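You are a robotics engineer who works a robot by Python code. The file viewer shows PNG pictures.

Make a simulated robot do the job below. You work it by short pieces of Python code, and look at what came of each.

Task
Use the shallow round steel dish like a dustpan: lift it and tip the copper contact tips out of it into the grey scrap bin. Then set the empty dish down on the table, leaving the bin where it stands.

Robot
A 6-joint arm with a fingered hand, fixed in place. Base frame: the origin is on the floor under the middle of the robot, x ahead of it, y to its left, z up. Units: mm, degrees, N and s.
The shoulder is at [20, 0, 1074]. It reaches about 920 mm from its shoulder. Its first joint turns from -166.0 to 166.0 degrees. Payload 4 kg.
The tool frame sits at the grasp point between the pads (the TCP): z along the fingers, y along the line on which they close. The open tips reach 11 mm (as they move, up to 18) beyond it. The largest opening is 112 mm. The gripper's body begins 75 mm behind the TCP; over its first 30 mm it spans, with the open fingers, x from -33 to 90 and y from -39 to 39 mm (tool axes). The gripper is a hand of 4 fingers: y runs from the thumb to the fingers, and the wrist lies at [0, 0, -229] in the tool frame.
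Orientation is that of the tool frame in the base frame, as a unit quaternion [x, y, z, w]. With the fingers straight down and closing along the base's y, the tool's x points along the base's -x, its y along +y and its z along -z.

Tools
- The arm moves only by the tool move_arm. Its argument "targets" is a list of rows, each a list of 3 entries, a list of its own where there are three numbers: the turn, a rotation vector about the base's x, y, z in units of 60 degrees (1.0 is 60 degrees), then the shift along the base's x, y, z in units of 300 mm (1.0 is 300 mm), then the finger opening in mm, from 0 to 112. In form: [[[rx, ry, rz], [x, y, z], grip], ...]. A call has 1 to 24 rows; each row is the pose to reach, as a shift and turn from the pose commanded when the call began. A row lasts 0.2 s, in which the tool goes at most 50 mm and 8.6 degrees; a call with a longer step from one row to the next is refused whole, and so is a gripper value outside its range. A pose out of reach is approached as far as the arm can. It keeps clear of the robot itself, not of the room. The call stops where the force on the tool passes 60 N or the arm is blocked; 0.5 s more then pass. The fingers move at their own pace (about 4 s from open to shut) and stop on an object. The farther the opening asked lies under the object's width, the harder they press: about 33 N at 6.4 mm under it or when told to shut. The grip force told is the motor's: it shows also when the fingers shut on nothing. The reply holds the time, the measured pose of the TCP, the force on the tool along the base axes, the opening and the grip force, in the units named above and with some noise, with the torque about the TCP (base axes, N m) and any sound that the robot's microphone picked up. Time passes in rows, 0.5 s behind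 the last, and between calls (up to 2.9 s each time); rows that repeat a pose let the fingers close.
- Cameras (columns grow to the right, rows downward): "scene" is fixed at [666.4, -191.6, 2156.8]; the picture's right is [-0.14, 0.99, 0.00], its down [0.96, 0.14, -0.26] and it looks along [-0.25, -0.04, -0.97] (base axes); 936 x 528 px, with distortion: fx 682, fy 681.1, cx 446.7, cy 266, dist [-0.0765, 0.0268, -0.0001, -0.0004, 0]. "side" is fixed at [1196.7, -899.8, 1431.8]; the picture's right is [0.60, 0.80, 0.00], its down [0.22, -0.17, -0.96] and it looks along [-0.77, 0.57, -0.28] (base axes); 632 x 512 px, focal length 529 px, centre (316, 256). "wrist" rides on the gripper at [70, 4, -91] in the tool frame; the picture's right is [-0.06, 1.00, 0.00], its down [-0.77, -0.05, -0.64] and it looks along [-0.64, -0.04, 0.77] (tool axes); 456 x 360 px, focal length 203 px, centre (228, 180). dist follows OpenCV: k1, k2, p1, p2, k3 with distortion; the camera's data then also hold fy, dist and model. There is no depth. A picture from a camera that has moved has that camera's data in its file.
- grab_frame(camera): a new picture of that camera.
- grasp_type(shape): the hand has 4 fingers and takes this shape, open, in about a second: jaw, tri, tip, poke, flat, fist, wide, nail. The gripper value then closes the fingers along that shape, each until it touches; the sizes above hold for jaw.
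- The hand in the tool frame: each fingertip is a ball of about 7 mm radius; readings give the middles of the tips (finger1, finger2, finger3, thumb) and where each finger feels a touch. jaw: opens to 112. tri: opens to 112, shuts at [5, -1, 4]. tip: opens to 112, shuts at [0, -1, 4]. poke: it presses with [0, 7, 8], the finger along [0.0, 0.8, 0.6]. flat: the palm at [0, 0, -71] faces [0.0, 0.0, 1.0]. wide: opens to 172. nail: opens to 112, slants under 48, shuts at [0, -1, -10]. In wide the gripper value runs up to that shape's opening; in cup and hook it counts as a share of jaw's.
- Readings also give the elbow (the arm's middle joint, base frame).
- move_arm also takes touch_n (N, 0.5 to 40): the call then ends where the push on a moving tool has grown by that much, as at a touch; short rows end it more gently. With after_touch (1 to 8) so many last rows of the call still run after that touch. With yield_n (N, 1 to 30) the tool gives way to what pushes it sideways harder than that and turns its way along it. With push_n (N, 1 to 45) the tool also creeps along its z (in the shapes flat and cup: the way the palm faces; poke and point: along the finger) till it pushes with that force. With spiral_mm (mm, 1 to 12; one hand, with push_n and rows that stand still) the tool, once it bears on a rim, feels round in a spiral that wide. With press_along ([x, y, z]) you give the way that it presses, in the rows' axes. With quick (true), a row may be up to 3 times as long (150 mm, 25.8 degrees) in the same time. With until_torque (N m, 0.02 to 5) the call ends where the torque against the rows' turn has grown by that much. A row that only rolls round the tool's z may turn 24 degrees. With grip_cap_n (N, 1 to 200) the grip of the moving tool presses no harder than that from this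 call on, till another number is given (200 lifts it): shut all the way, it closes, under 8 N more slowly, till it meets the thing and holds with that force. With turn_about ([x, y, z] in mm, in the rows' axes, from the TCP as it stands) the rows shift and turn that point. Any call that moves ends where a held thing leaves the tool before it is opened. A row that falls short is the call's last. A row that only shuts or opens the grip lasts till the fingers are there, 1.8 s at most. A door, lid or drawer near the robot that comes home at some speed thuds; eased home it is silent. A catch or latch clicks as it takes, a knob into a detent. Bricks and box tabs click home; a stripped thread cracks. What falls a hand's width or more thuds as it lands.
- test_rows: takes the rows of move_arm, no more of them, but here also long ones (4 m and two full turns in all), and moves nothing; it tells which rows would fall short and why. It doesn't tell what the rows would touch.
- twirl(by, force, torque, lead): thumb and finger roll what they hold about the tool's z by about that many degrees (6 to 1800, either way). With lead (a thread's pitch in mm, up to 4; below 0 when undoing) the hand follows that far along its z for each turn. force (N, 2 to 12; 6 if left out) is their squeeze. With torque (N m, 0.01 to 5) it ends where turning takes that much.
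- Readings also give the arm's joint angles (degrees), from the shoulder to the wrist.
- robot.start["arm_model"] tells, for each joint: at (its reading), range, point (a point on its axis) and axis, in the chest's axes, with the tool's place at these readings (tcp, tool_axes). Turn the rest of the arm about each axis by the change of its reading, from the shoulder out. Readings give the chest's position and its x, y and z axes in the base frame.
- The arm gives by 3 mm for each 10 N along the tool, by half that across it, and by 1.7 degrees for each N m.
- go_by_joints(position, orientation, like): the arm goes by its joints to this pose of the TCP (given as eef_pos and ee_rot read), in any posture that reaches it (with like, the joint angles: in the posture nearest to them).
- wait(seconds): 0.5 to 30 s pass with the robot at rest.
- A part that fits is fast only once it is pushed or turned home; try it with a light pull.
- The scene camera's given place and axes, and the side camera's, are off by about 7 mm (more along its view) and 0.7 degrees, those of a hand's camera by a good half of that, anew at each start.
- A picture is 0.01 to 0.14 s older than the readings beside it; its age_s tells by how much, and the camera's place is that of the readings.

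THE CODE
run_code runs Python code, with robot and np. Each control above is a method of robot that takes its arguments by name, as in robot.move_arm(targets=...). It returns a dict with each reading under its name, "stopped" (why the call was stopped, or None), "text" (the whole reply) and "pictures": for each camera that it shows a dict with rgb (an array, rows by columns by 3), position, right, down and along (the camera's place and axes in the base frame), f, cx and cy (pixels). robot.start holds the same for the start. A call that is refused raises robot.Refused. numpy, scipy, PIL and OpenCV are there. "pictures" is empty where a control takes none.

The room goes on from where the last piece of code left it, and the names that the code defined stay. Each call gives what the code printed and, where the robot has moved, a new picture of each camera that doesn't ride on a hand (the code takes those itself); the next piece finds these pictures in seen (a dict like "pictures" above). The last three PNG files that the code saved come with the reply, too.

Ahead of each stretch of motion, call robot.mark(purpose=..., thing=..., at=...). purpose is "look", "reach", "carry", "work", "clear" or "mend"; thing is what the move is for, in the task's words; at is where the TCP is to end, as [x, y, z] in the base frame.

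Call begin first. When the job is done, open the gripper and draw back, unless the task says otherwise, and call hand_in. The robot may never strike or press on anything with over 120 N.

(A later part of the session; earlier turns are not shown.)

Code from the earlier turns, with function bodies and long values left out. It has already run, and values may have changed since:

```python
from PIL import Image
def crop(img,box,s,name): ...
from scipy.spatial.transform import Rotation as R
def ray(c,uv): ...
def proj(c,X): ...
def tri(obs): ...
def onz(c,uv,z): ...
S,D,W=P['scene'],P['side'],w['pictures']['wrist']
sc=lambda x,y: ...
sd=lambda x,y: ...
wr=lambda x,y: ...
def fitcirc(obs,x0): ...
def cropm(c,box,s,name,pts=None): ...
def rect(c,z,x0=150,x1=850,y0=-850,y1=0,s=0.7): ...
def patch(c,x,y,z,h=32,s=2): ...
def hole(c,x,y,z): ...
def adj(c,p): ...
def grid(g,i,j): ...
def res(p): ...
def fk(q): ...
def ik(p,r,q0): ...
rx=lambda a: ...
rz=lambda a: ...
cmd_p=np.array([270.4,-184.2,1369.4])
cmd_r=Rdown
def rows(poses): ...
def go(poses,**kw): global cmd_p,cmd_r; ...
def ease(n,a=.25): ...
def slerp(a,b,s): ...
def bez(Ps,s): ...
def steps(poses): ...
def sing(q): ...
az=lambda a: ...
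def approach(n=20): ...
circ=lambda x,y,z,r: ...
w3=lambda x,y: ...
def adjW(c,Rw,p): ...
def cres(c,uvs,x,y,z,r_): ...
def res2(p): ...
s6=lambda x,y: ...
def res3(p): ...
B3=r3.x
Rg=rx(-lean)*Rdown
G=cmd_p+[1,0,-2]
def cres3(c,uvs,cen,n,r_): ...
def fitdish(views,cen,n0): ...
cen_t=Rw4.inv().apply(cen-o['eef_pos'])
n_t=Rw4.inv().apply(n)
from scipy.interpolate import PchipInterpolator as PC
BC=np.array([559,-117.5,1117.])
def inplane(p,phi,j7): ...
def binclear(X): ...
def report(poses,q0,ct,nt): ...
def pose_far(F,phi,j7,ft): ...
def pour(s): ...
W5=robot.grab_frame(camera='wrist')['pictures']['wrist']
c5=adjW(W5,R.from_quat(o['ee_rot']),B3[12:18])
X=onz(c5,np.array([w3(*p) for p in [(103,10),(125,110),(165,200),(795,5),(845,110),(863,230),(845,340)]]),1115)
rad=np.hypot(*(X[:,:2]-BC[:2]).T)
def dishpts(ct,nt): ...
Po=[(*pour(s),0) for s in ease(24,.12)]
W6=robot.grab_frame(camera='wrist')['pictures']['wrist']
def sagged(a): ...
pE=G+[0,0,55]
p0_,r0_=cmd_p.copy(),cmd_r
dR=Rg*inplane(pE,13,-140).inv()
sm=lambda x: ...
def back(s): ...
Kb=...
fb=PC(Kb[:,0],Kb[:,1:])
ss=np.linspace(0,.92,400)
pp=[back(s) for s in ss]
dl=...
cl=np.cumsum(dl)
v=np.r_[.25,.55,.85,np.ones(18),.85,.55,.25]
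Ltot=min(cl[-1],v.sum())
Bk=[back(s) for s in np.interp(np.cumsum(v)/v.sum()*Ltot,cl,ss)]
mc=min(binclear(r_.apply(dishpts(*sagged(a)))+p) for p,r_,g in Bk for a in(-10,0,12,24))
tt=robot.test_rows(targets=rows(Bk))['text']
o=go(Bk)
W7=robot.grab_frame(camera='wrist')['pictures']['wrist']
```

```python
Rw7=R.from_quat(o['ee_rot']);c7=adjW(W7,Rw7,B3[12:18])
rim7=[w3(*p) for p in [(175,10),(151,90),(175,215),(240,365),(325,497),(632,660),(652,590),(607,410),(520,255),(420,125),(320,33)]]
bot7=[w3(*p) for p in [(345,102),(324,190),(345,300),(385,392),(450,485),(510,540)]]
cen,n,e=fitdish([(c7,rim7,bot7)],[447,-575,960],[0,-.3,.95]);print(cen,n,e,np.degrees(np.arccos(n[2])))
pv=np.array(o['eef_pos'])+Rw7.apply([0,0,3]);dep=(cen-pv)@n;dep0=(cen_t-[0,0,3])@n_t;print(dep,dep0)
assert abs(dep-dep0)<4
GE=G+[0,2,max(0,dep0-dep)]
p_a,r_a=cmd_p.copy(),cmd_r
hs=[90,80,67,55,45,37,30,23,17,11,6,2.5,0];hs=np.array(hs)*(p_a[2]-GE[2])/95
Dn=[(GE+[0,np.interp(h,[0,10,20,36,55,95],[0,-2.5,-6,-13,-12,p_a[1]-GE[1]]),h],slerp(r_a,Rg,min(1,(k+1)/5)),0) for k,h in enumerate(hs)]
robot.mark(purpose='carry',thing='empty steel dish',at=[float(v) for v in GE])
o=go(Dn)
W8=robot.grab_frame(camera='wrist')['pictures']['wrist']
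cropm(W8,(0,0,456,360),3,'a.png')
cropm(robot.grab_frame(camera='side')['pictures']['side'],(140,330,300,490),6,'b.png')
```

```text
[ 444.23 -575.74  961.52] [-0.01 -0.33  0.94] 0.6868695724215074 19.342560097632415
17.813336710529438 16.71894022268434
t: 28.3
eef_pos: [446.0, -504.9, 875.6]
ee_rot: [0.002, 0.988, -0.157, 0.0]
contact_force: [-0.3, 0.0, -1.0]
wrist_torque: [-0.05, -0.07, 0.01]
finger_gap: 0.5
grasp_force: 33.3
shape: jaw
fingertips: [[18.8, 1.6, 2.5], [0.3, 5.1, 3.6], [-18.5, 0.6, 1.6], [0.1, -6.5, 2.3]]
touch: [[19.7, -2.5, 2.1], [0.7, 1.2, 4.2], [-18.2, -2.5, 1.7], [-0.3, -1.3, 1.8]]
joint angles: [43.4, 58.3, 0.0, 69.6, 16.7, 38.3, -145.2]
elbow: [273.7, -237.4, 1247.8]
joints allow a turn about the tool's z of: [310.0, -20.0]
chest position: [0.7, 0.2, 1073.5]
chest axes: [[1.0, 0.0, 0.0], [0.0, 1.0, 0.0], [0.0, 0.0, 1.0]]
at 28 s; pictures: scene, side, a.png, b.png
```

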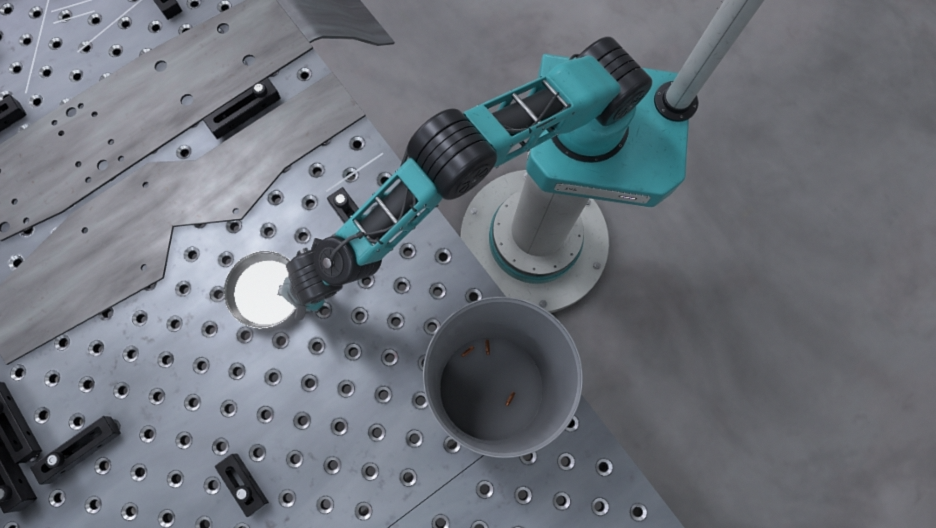

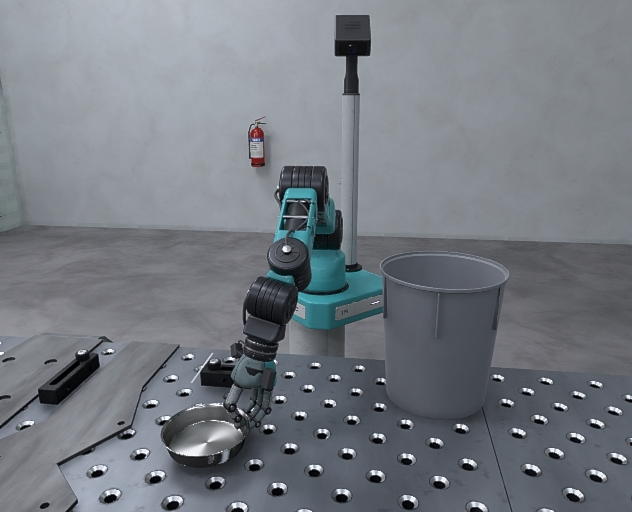

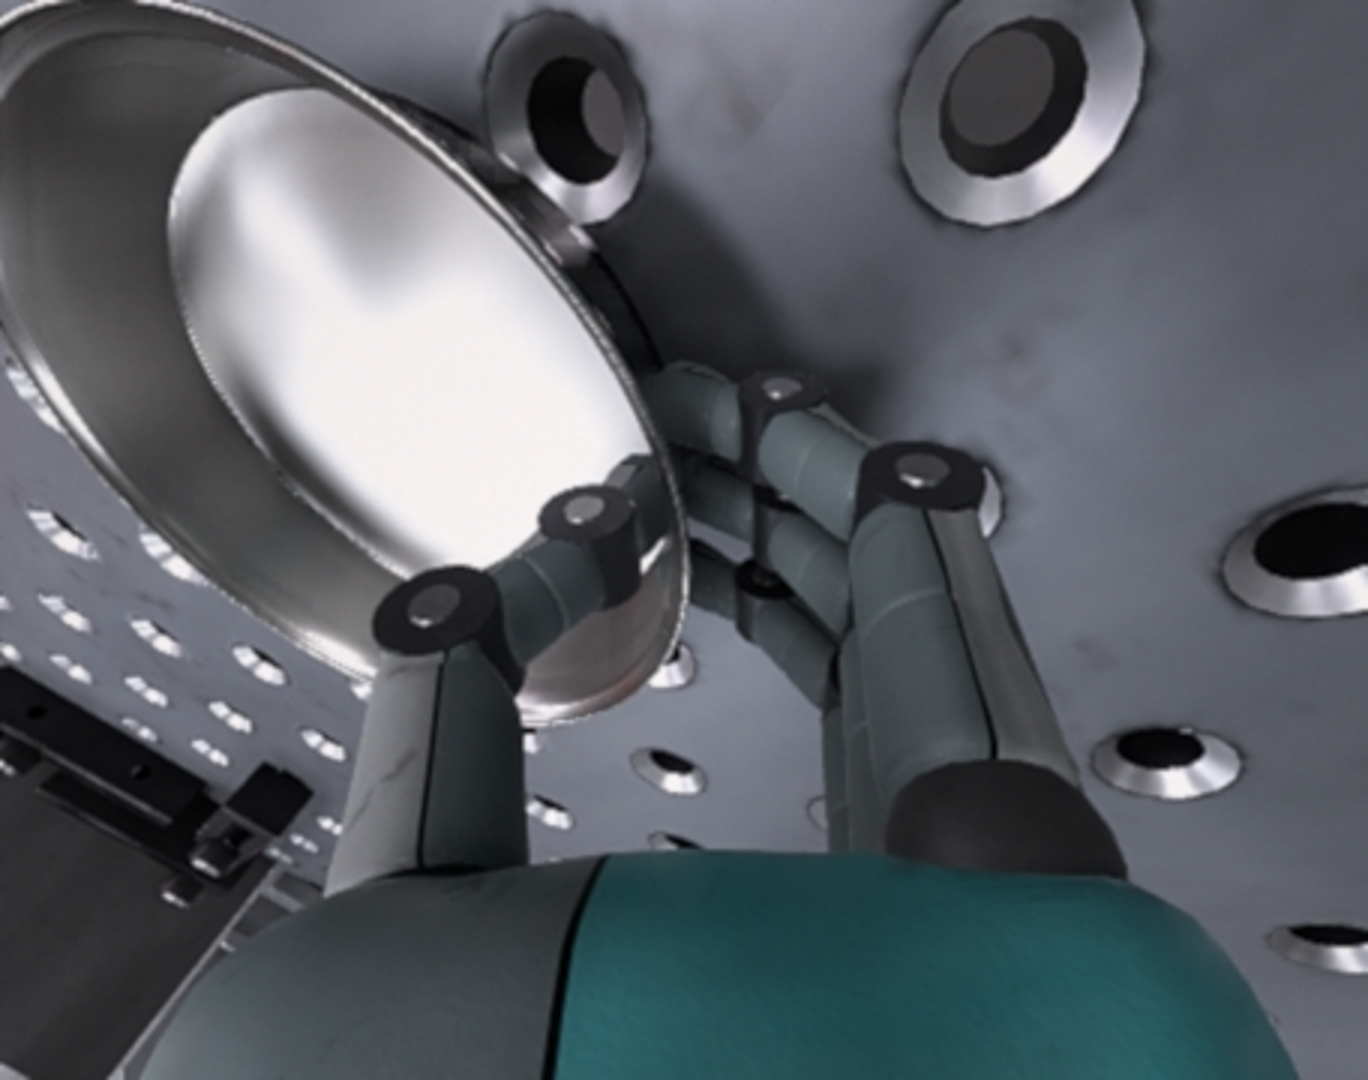

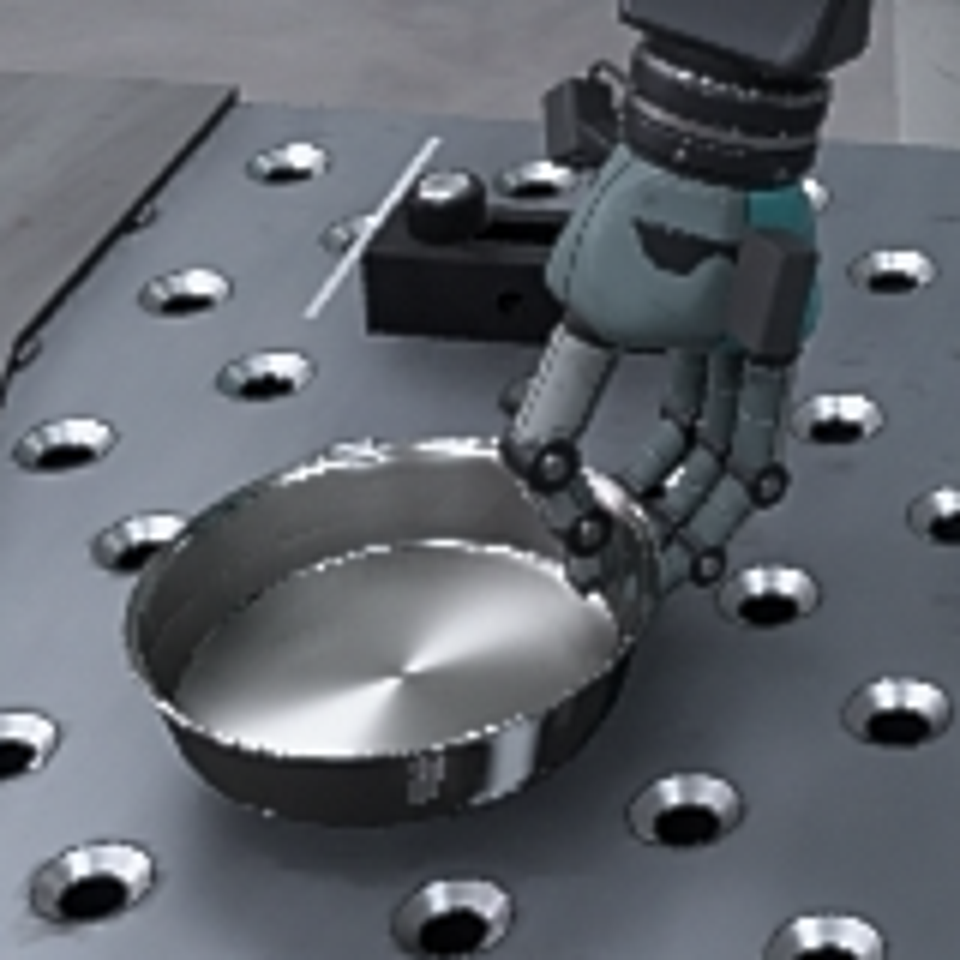

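```python
p_a=cmd_p.copy();up=-Rg.apply([0,0,170])
robot.mark(purpose='clear',thing='empty steel dish',at=[float(v) for v in p_a+up])
o=go([(p_a,Rg,24)]+[(p_a+up*s,Rg,g) for s,g in zip(ease(12,.4),[26,30,36,44,54,64,74,84,94,104,112,112])])
W9=robot.grab_frame(camera='wrist')['pictures']['wrist']
cropm(W9,(0,0,456,360),2,'a.png')
Sf=robot.grab_frame(camera='scene')['pictures']['scene']
cropm(Sf,(200,220,600,470),3,'b.png')
Image.fromarray(np.clip(np.abs(Sf['rgb'].astype(int)-S['rgb'])*3,0,255).astype(np.uint8)).save('c.png')
```

```text
t: 32.4
eef_pos: [448.5, -452.7, 1035.4]
ee_rot: [0.001, 0.988, -0.157, -0.001]
contact_force: [-0.5, -0.5, -0.4]
wrist_torque: [-0.01, -0.01, -0.01]
finger_gap: 89.8
grasp_force: 0.1
shape: jaw
fingertips: [[18.6, 54.9, 5.4], [-0.3, 55.3, 5.3], [-18.6, 54.8, 4.2], [-0.1, -55.0, 3.4]]
joint angles: [38.6, 42.0, 0.0, 71.8, 23.5, 52.5, -148.8]
elbow: [245.3, -179.3, 1339.4]
joints allow a turn about the tool's z of: [320.0, -20.0]
chest position: [0.7, 0.2, 1073.5]
chest axes: [[1.0, 0.0, 0.0], [0.0, 1.0, 0.0], [0.0, 0.0, 1.0]]
at 33 s; pictures: scene, side, a.png, b.png, c.png
```

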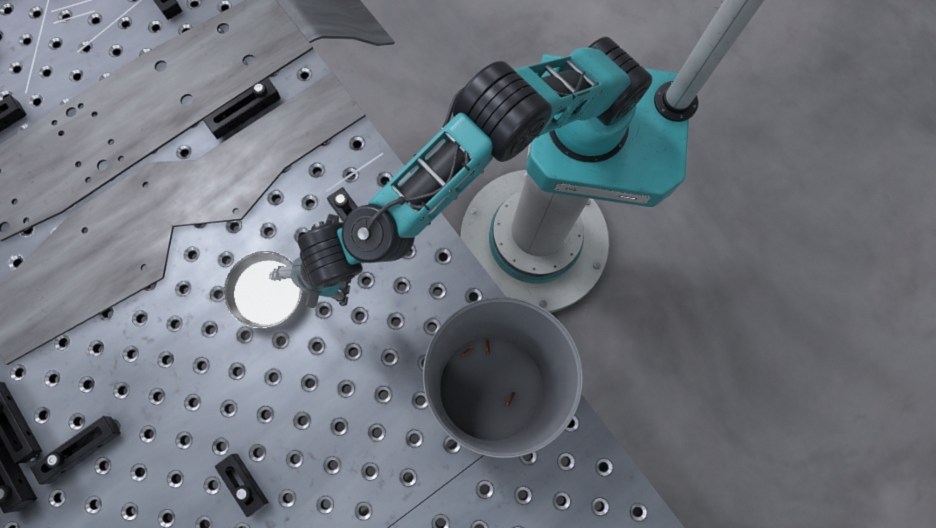

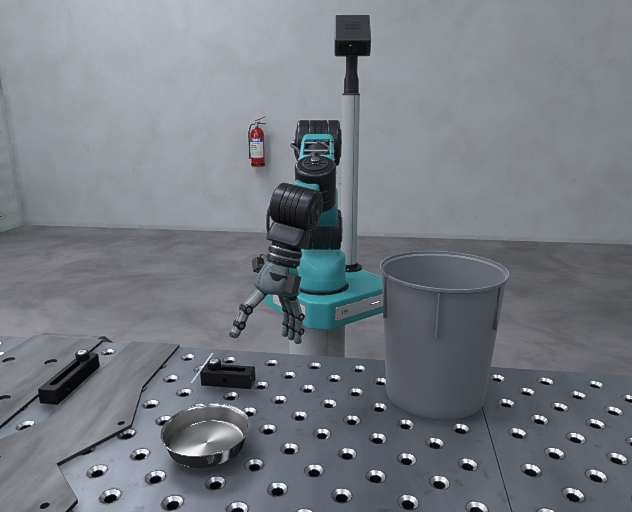

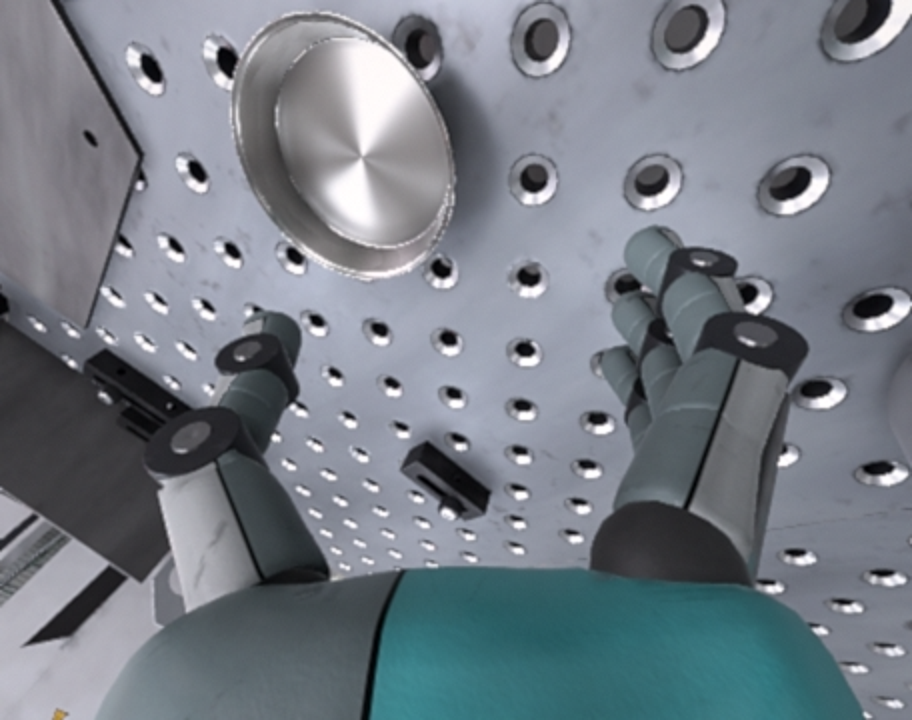

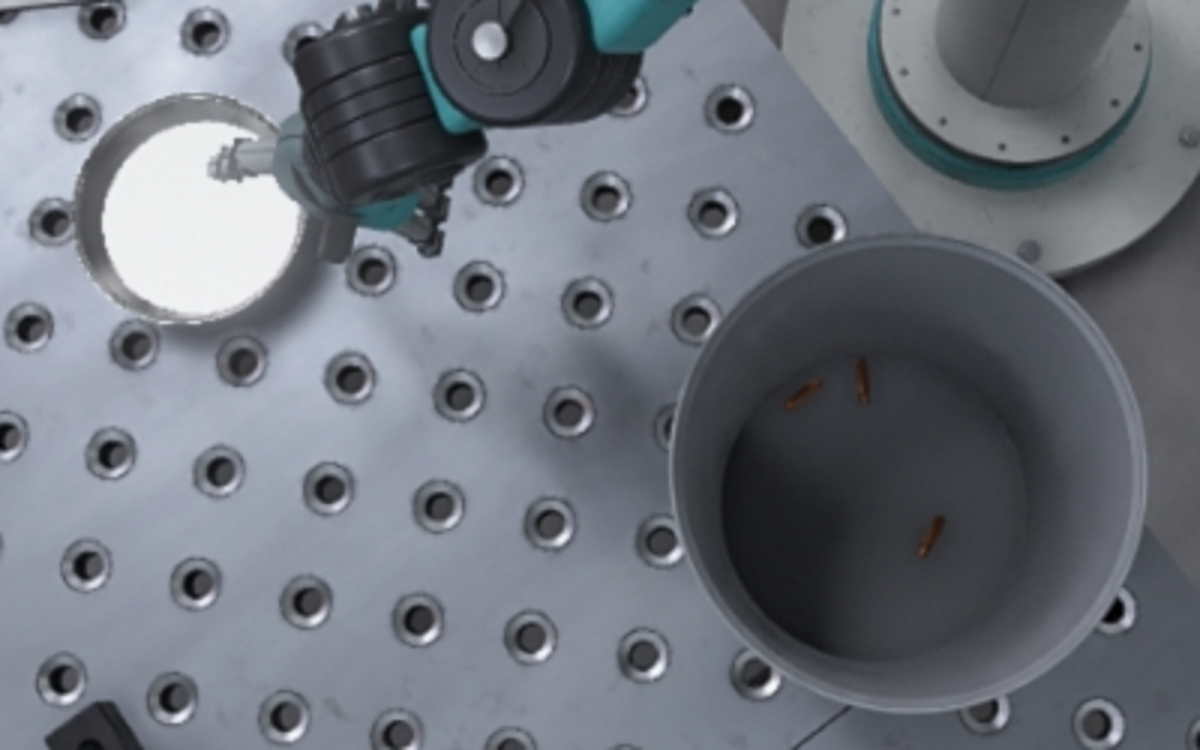

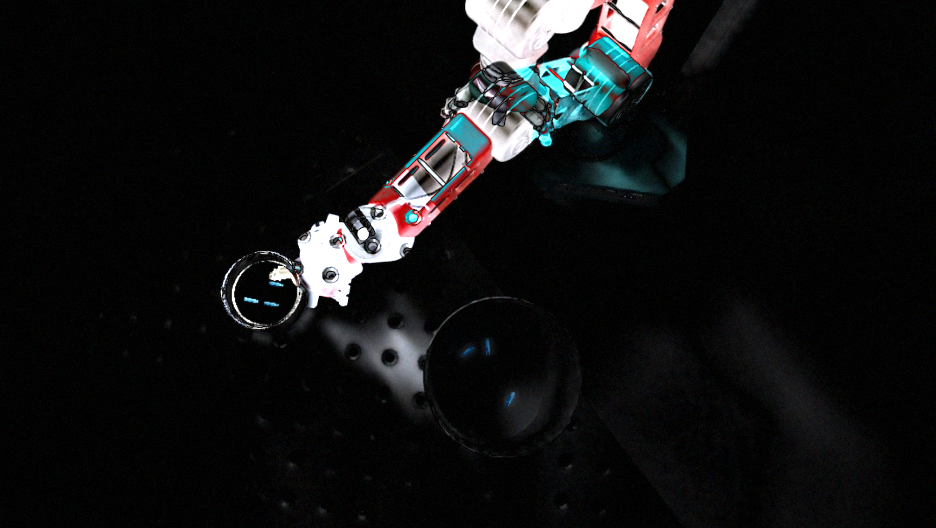

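Request:
hand_in()

```text
Handed in.
```

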